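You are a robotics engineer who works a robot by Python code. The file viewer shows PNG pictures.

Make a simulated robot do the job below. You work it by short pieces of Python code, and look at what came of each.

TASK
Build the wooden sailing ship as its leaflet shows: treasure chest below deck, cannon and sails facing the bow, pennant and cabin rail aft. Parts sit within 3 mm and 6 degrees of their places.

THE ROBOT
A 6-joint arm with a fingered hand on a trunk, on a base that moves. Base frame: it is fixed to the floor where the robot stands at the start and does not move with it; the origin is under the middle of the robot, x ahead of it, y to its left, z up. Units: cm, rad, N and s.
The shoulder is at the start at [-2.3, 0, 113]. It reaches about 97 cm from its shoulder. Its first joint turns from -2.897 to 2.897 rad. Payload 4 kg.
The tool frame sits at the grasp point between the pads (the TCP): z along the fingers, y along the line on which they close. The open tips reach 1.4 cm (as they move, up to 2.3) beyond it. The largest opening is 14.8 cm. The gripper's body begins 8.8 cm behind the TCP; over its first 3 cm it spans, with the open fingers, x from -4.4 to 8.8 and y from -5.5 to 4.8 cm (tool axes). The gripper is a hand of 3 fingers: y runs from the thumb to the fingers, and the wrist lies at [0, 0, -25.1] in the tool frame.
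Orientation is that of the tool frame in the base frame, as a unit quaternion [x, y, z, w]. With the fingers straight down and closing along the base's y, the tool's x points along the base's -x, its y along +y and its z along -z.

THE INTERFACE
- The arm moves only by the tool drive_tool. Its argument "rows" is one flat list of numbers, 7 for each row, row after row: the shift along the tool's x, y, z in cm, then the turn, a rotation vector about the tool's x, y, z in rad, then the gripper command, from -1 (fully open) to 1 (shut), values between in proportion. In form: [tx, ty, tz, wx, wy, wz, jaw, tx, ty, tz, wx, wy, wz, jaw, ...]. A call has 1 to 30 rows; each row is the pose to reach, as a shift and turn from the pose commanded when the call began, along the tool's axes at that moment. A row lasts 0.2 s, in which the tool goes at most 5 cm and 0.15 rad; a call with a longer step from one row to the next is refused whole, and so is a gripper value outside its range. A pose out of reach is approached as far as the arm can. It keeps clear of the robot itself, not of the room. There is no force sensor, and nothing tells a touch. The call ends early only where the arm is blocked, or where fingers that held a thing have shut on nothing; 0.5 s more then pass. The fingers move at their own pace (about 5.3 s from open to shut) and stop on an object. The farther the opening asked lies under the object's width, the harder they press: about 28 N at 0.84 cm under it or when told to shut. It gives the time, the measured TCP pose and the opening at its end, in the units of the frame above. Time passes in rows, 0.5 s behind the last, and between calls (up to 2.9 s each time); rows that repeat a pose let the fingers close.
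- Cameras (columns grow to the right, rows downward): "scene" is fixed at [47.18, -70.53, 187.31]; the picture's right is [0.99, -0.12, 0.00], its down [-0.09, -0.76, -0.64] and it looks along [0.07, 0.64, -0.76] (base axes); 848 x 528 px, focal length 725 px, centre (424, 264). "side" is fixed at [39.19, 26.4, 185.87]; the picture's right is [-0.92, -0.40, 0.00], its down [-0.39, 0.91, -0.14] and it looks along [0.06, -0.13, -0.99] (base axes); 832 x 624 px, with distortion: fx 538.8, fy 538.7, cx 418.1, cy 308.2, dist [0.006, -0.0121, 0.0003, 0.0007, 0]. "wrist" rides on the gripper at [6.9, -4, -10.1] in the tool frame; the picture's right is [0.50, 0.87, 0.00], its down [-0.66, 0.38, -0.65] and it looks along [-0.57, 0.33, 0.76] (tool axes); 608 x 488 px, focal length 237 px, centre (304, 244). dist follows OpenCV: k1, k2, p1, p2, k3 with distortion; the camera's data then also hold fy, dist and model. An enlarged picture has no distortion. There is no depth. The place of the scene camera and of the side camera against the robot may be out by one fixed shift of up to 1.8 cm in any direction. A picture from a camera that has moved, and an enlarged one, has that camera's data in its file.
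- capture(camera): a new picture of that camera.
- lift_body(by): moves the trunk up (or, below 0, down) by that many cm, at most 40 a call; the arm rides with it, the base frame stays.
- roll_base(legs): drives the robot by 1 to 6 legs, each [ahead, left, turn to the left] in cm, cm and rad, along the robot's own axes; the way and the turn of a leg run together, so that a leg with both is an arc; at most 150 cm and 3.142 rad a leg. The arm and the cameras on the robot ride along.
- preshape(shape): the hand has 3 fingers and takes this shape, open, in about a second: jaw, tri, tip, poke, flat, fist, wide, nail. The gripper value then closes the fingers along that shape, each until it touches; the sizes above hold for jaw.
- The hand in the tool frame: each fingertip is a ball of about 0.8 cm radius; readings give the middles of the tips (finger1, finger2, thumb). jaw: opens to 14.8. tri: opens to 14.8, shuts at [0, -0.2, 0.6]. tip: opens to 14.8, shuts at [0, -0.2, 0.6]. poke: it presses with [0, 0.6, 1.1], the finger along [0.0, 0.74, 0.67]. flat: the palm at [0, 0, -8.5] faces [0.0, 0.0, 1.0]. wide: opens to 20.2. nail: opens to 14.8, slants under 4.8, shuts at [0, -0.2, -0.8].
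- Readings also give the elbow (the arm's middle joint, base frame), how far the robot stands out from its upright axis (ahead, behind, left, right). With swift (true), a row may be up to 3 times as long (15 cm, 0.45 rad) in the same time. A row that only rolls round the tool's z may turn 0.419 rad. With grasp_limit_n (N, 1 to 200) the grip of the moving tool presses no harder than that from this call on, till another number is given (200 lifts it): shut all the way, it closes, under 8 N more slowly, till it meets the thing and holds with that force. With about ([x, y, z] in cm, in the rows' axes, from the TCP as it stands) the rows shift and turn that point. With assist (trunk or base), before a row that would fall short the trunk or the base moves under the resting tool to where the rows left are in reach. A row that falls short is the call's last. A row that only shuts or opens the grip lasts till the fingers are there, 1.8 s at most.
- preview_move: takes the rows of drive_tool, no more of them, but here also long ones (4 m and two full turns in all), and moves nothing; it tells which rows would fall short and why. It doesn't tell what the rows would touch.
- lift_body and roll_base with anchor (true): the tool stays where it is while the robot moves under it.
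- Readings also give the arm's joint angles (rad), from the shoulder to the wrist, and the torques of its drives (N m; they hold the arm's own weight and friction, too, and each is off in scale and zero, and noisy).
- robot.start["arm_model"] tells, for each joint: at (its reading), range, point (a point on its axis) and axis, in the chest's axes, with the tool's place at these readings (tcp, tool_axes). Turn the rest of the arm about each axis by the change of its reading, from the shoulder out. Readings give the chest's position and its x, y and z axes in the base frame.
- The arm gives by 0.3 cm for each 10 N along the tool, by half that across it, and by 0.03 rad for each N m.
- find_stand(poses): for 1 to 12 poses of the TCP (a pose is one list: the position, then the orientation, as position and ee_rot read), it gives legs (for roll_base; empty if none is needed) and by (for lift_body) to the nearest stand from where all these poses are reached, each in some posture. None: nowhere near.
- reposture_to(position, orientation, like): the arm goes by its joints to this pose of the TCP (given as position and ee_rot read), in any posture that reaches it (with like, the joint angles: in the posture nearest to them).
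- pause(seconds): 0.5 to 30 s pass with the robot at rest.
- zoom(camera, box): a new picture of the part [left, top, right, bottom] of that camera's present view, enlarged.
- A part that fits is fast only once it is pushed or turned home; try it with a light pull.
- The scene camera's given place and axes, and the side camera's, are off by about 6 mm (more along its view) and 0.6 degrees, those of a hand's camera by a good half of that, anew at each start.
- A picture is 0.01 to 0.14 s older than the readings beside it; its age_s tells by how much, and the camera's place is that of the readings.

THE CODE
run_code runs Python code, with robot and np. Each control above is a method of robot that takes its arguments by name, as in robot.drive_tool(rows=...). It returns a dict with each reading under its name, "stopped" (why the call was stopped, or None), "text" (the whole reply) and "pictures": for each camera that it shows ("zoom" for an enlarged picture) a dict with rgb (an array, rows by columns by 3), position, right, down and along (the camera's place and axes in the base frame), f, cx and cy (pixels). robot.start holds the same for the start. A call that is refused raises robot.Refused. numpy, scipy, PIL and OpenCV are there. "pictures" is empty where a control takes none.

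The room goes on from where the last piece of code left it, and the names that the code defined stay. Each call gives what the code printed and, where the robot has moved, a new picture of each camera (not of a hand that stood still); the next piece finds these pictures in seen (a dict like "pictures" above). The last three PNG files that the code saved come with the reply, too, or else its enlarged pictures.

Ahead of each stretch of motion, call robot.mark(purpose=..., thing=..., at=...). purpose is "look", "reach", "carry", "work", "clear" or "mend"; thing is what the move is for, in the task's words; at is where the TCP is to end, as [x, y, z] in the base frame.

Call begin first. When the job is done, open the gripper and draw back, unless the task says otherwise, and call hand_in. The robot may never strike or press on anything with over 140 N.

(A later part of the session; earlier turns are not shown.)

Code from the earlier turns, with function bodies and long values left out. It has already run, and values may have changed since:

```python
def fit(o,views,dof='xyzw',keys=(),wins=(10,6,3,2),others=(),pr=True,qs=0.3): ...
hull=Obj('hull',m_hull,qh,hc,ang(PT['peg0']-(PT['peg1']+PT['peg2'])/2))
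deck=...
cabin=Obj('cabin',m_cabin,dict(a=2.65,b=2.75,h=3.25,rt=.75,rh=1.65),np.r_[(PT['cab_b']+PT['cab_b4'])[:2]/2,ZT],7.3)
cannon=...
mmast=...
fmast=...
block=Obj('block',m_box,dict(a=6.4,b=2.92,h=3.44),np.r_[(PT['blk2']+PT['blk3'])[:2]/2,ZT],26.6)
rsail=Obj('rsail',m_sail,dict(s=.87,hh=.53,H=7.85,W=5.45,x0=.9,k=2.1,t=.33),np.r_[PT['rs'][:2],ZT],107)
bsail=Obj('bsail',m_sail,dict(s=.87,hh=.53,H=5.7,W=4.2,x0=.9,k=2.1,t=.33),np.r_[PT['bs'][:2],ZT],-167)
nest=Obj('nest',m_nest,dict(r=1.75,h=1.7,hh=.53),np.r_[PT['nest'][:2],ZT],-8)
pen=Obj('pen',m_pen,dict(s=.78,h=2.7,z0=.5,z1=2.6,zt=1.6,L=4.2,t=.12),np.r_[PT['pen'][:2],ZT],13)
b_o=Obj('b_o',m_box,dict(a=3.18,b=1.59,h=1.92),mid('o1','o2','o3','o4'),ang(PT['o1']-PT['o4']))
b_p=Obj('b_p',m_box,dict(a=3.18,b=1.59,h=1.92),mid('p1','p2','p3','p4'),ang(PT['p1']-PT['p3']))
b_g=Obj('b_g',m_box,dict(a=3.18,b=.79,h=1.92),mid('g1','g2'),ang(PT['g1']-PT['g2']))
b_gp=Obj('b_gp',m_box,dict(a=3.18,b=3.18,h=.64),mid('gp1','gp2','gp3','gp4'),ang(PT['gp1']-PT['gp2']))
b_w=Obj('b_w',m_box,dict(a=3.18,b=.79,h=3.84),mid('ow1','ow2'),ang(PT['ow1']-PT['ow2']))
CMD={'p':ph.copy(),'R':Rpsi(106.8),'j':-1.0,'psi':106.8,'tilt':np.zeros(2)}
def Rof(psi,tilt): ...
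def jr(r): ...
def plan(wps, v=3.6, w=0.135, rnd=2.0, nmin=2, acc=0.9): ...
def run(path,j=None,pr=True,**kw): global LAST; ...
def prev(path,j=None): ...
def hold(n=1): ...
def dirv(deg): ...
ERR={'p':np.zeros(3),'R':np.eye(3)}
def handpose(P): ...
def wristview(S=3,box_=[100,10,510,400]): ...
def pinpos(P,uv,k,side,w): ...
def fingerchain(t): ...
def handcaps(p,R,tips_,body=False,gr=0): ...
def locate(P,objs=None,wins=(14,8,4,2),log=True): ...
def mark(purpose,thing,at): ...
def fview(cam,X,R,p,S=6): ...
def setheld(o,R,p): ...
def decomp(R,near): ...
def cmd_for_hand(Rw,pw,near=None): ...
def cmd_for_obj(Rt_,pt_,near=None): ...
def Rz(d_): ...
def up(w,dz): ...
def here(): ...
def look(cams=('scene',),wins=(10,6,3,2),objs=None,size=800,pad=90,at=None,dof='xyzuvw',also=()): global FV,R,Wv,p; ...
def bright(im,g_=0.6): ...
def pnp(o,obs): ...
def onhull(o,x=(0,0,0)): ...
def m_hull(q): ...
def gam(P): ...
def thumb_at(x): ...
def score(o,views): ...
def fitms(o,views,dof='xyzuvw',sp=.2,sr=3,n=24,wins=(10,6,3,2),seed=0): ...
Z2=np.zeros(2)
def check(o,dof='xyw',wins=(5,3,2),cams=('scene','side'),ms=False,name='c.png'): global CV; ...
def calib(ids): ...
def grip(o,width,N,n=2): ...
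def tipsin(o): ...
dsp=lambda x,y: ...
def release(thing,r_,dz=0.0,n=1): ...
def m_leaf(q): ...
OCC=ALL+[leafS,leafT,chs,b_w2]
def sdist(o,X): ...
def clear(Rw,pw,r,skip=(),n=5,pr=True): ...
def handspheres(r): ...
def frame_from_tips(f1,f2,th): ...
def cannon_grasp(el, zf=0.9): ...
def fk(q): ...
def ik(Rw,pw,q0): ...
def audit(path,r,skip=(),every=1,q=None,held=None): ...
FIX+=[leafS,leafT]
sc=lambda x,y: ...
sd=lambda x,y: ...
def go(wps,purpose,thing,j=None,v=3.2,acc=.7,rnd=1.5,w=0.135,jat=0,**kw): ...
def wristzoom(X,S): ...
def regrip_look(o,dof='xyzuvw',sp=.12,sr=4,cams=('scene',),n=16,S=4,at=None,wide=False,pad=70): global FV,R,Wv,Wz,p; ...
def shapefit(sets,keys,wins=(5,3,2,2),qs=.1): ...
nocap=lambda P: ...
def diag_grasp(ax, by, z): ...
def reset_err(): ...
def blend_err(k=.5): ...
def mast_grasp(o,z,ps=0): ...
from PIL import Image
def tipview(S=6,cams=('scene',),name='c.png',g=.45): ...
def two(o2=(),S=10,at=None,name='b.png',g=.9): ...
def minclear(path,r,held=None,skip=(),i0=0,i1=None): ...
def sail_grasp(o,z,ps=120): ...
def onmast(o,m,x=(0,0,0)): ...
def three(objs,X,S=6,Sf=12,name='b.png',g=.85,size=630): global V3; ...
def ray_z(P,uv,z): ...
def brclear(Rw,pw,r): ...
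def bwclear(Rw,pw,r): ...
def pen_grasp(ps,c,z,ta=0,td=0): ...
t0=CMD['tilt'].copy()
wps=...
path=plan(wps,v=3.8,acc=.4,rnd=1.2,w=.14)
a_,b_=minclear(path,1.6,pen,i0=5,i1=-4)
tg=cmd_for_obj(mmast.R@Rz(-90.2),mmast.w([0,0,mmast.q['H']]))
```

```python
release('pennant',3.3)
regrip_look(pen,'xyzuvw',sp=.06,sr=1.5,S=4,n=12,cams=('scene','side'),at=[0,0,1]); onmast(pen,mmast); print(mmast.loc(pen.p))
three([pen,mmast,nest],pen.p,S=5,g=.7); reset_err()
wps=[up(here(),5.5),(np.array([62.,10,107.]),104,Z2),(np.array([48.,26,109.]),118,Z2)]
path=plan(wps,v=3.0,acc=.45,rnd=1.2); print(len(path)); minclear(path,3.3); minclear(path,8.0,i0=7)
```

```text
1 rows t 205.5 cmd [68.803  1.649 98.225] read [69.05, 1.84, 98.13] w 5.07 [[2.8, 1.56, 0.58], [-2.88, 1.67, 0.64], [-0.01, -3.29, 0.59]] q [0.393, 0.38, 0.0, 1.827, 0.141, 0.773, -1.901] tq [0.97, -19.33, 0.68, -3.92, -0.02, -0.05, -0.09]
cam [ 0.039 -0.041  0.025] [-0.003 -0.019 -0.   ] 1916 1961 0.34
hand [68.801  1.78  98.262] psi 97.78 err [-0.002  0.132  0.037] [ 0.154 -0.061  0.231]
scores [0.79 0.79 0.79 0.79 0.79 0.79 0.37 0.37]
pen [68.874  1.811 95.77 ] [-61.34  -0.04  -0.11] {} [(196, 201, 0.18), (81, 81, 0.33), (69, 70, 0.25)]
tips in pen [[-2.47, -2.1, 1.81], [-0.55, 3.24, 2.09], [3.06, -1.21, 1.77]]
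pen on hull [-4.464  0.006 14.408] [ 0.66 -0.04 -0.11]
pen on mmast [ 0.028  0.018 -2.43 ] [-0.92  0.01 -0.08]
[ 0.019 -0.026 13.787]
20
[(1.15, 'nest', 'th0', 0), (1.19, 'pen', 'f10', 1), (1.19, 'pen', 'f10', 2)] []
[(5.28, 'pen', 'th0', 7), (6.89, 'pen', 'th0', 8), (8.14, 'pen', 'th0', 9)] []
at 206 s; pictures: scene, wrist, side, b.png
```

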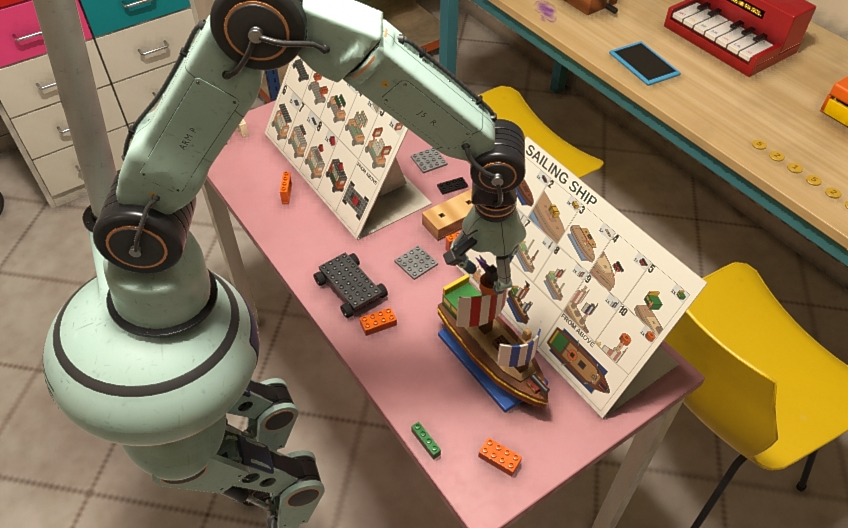

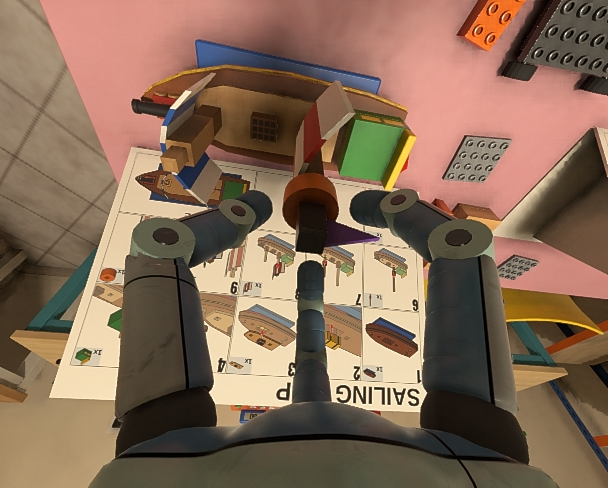

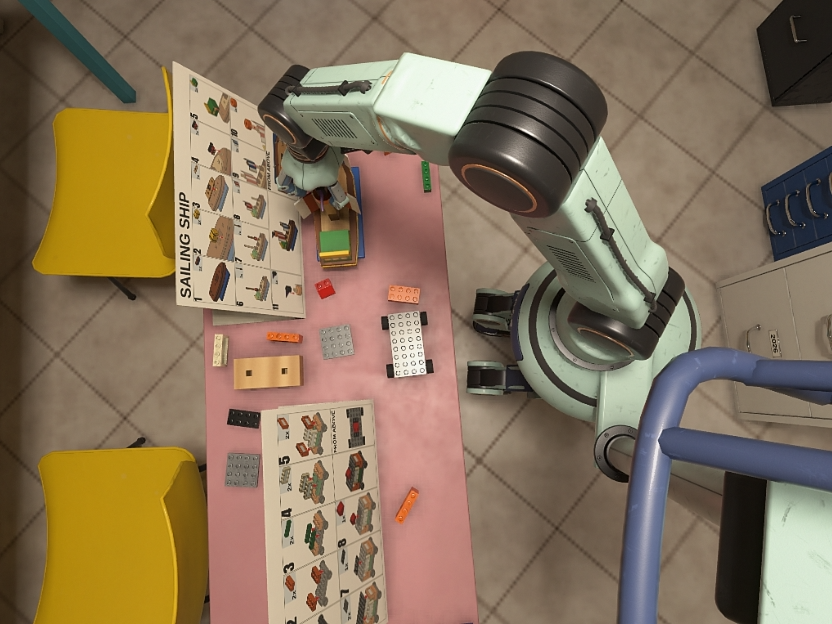

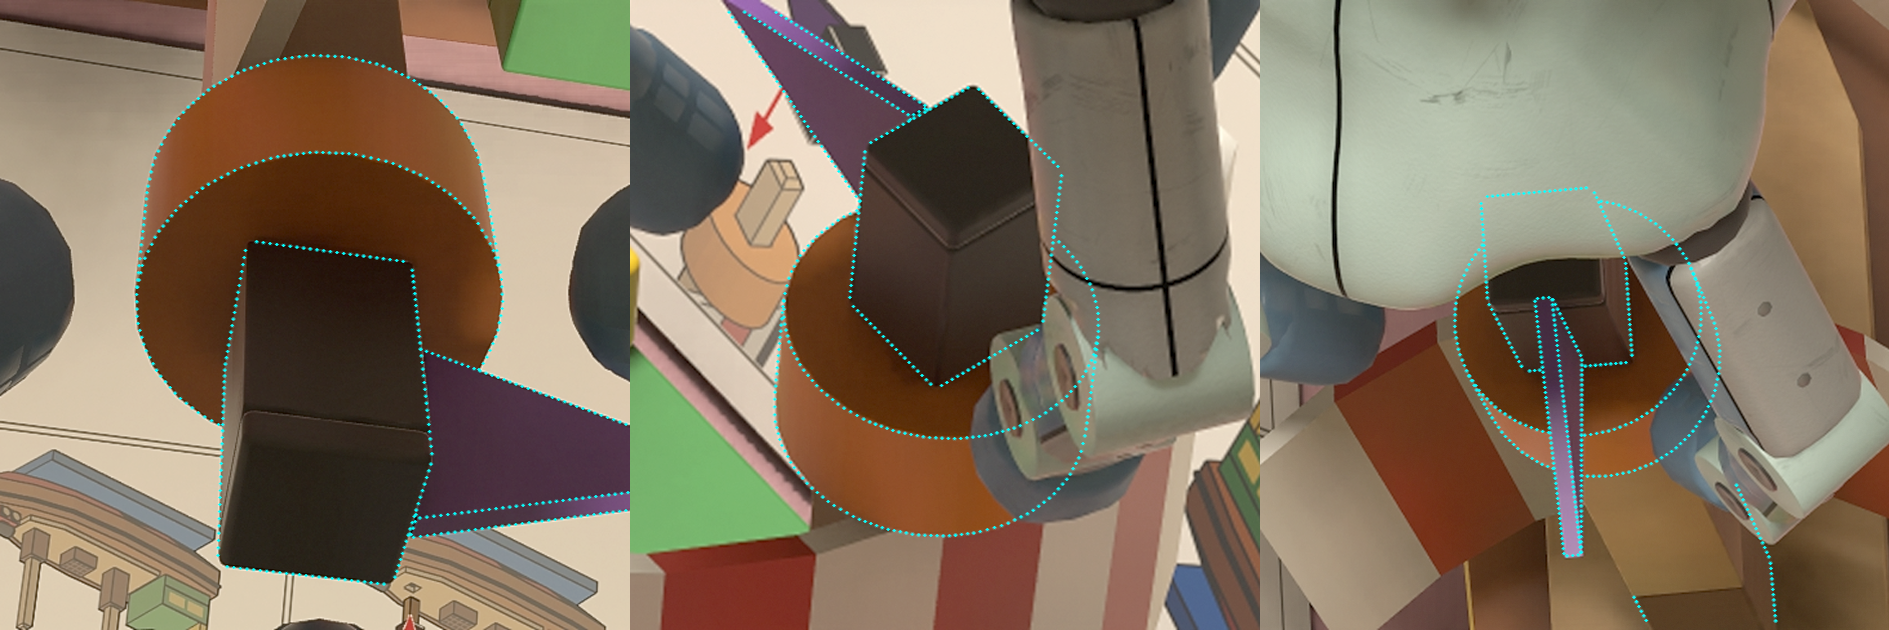

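```python
wps=[up(here(),5.5),(np.array([62.,9,106.5]),None,Z2),(np.array([49.,23,108.]),None,Z2)]
go(wps,'clear','sailing ship',-1.0,v=3.0,acc=.45,rnd=1.2,jat=6)
Wv=wristview(); R,p=handpose(Wv)
h0=(hull.p.copy(),hull.R.copy())
for o,dof in ((deck,'xyzw'),(cannon,'xyzw'),(cabin,'xyzw'),(mmast,'xyw'),(fmast,'xyzw'),(rsail,'xyzuvw'),(bsail,'xyzuvw'),(nest,'xyzuv'),(pen,'xyzuvw')):
    check(o,dof,name=None)
check(hull,'xyw',name=None); print(h0[0])
for o in (b_o,b_p,b_g,b_gp,b_w,block):
    p0=o.p.copy(); y0=o.ypr()[0]; CV=[fview(c_,o.w(o.V.mean(0)),R,p) for c_ in ('scene',)]; fit(o,CV,'xyw',wins=(5,3,2),others=OCC,pr=False); print(o.name,(o.p-p0).round(2),round(o.ypr()[0]-y0,1))
Image.fromarray(robot.zoom(camera='scene',box=[400,250,660,420])['pictures']['zoom']['rgb']).save('c.png')
Image.fromarray(robot.zoom(camera='side',box=[230,110,440,280])['pictures']['zoom']['rgb']).save('d.png')
```

```text
19 rows t 209.6 cmd [ 49.  23. 108.] read [49.13, 23.2, 107.84] w 14.84 [[7.11, 4.09, 0.6], [-7.18, 4.12, 0.65], [0.03, -8.15, 0.64]] q [-0.271, -0.084, 0.0, 2.164, -0.04, 0.939, -1.117] tq [0.16, -10.73, 0.47, -4.19, 0.02, 0.07, -0.16]
deck [71.153 -2.424 80.798] [-62.    -0.04   0.18] {} [(282, 287, 0.33), (151, 152, 0.27)]
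deck on hull [ 0.345  0.03  -0.564] [ 0.01 -0.04  0.18]
cannon [ 75.265 -10.285  81.399] [-62.68  -0.36  -0.58] {} [(130, 131, 0.45), (49, 49, 0.42)]
cannon on hull [ 9.217 -0.028  0.037] [-0.67 -0.36 -0.58]
cabin [65.772  7.556 81.376] [-61.64   0.     0.  ] {} [(136, 137, 0.14), (155, 155, 0.35)]
cabin on hull [-10.993  -0.037   0.014] [0.37 0.   0.  ]
mmast [68.838  1.826 81.983] [29.72  0.03 -0.05] {} [(25, 28, 0.3), (25, 27, 0.16)]
mmast on hull [-4.494 -0.019  0.621] [91.73  0.03 -0.05]
fmast [73.431 -6.723 81.982] [28.6  -0.   -0.02] {} [(79, 80, 0.21), (72, 75, 0.19)]
fmast on hull [5.21  0.024 0.62 ] [90.6  -0.   -0.02]
rsail [68.818  1.843 85.995] [-61.46  -0.02  -0.04] {} [(587, 589, 0.17), (354, 358, 0.11)]
rsail on hull [-4.519 -0.029  4.633] [ 0.55 -0.02 -0.04]
bsail [73.425 -6.711 84.991] [-62.54  -0.05  -0.05] {} [(514, 521, 0.15), (360, 362, 0.15)]
bsail on hull [5.197 0.024 3.629] [-0.53 -0.05 -0.05]
nest [68.825  1.812 94.003] [29.43  0.09 -0.14] {} [(64, 65, 0.17), (51, 51, 0.23)]
nest on hull [-4.488 -0.037 12.641] [91.44  0.09 -0.14]
pen [68.862  1.82  95.797] [-61.29   0.05  -0.04] {} [(102, 104, 0.21), (104, 106, 0.26)]
pen on hull [-4.477 -0.    14.435] [ 0.71  0.05 -0.04]
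hull [70.96  -2.128 81.362] [-62.01   0.     0.  ] {} [(179, 179, 0.11), (118, 131, 0.3)]
hull on hull [0. 0. 0.] [0. 0. 0.]
[70.964 -2.134 81.362]
b_o [ 0. -0.  0.] 0.0
b_p [-0. -0.  0.] -0.0
b_g [0.01 0.   0.  ] -0.0
b_gp [-0.  0.  0.] 0.0
b_w [ 0.01 -0.01  0.  ] -0.0
block [0.   0.01 0.  ] 0.0
at 210 s; pictures: scene, wrist, side, c.png, d.png
```

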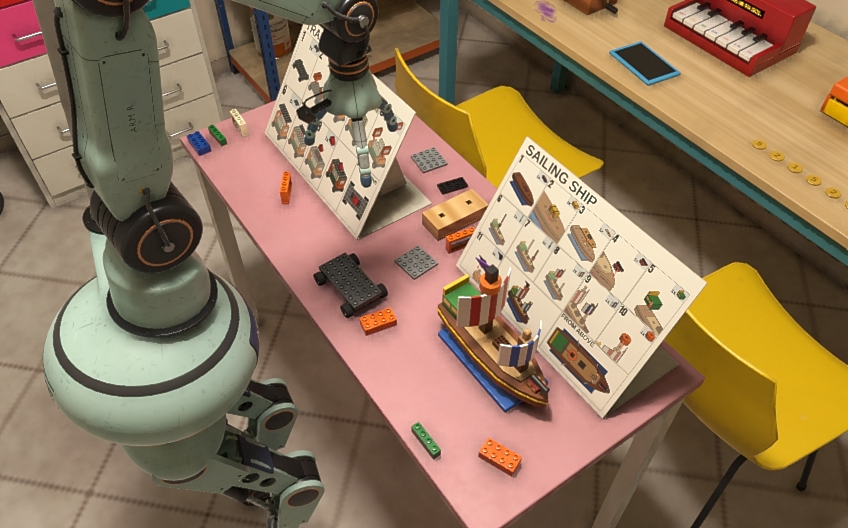

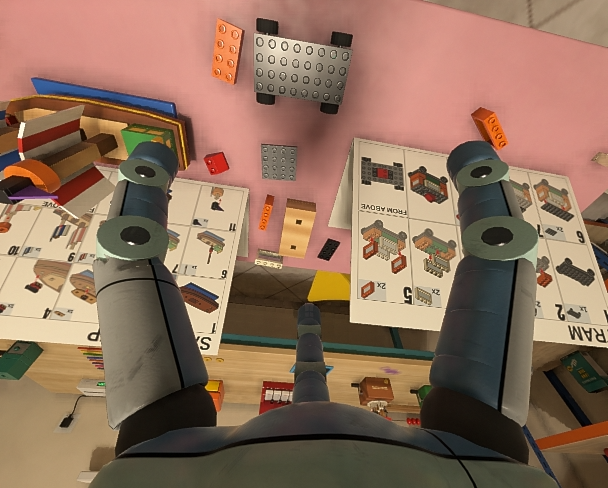

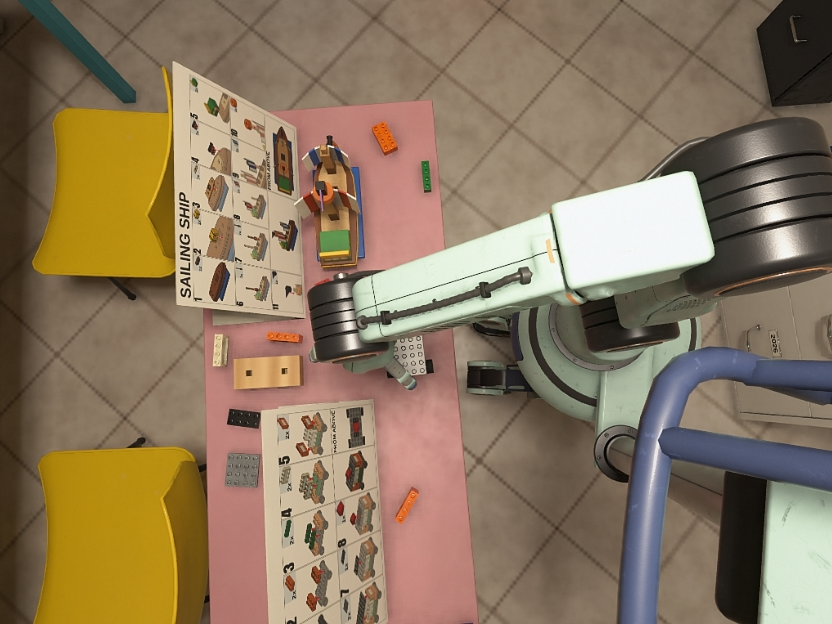

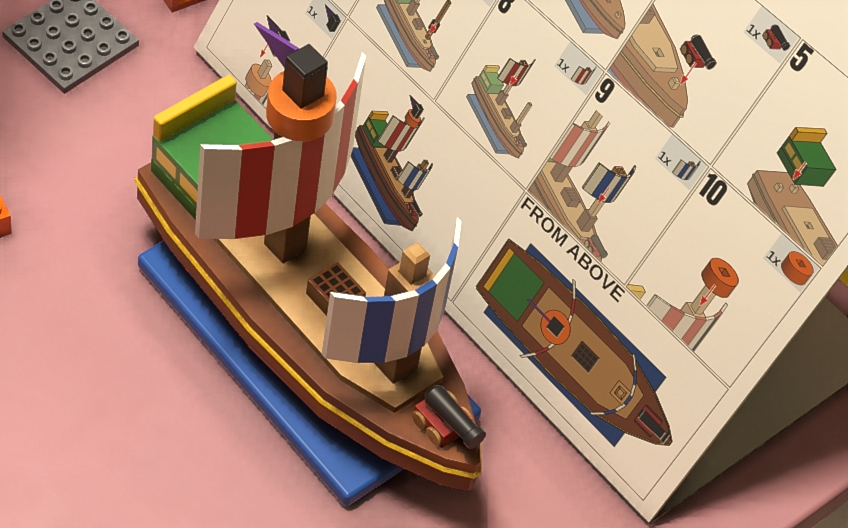

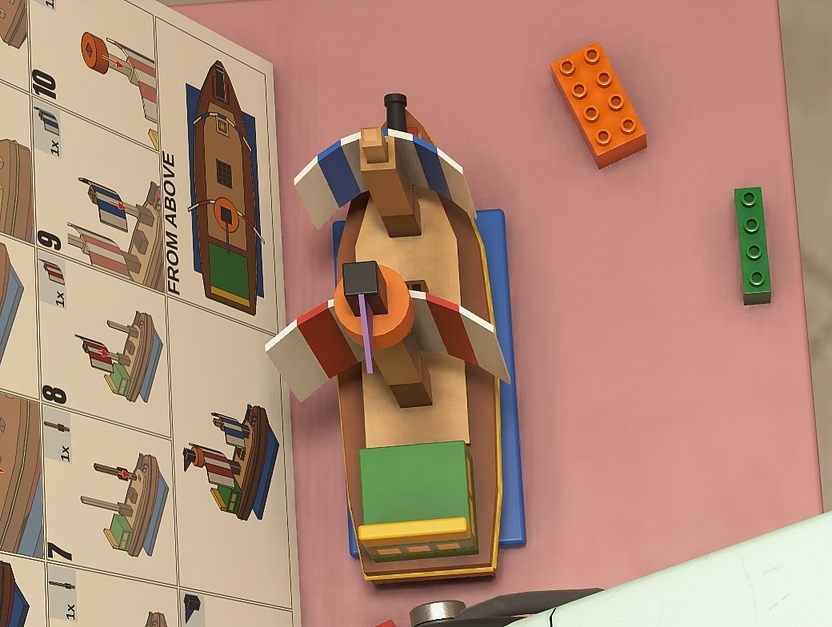

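Request:
hand_in()

```text
Handed in.
```

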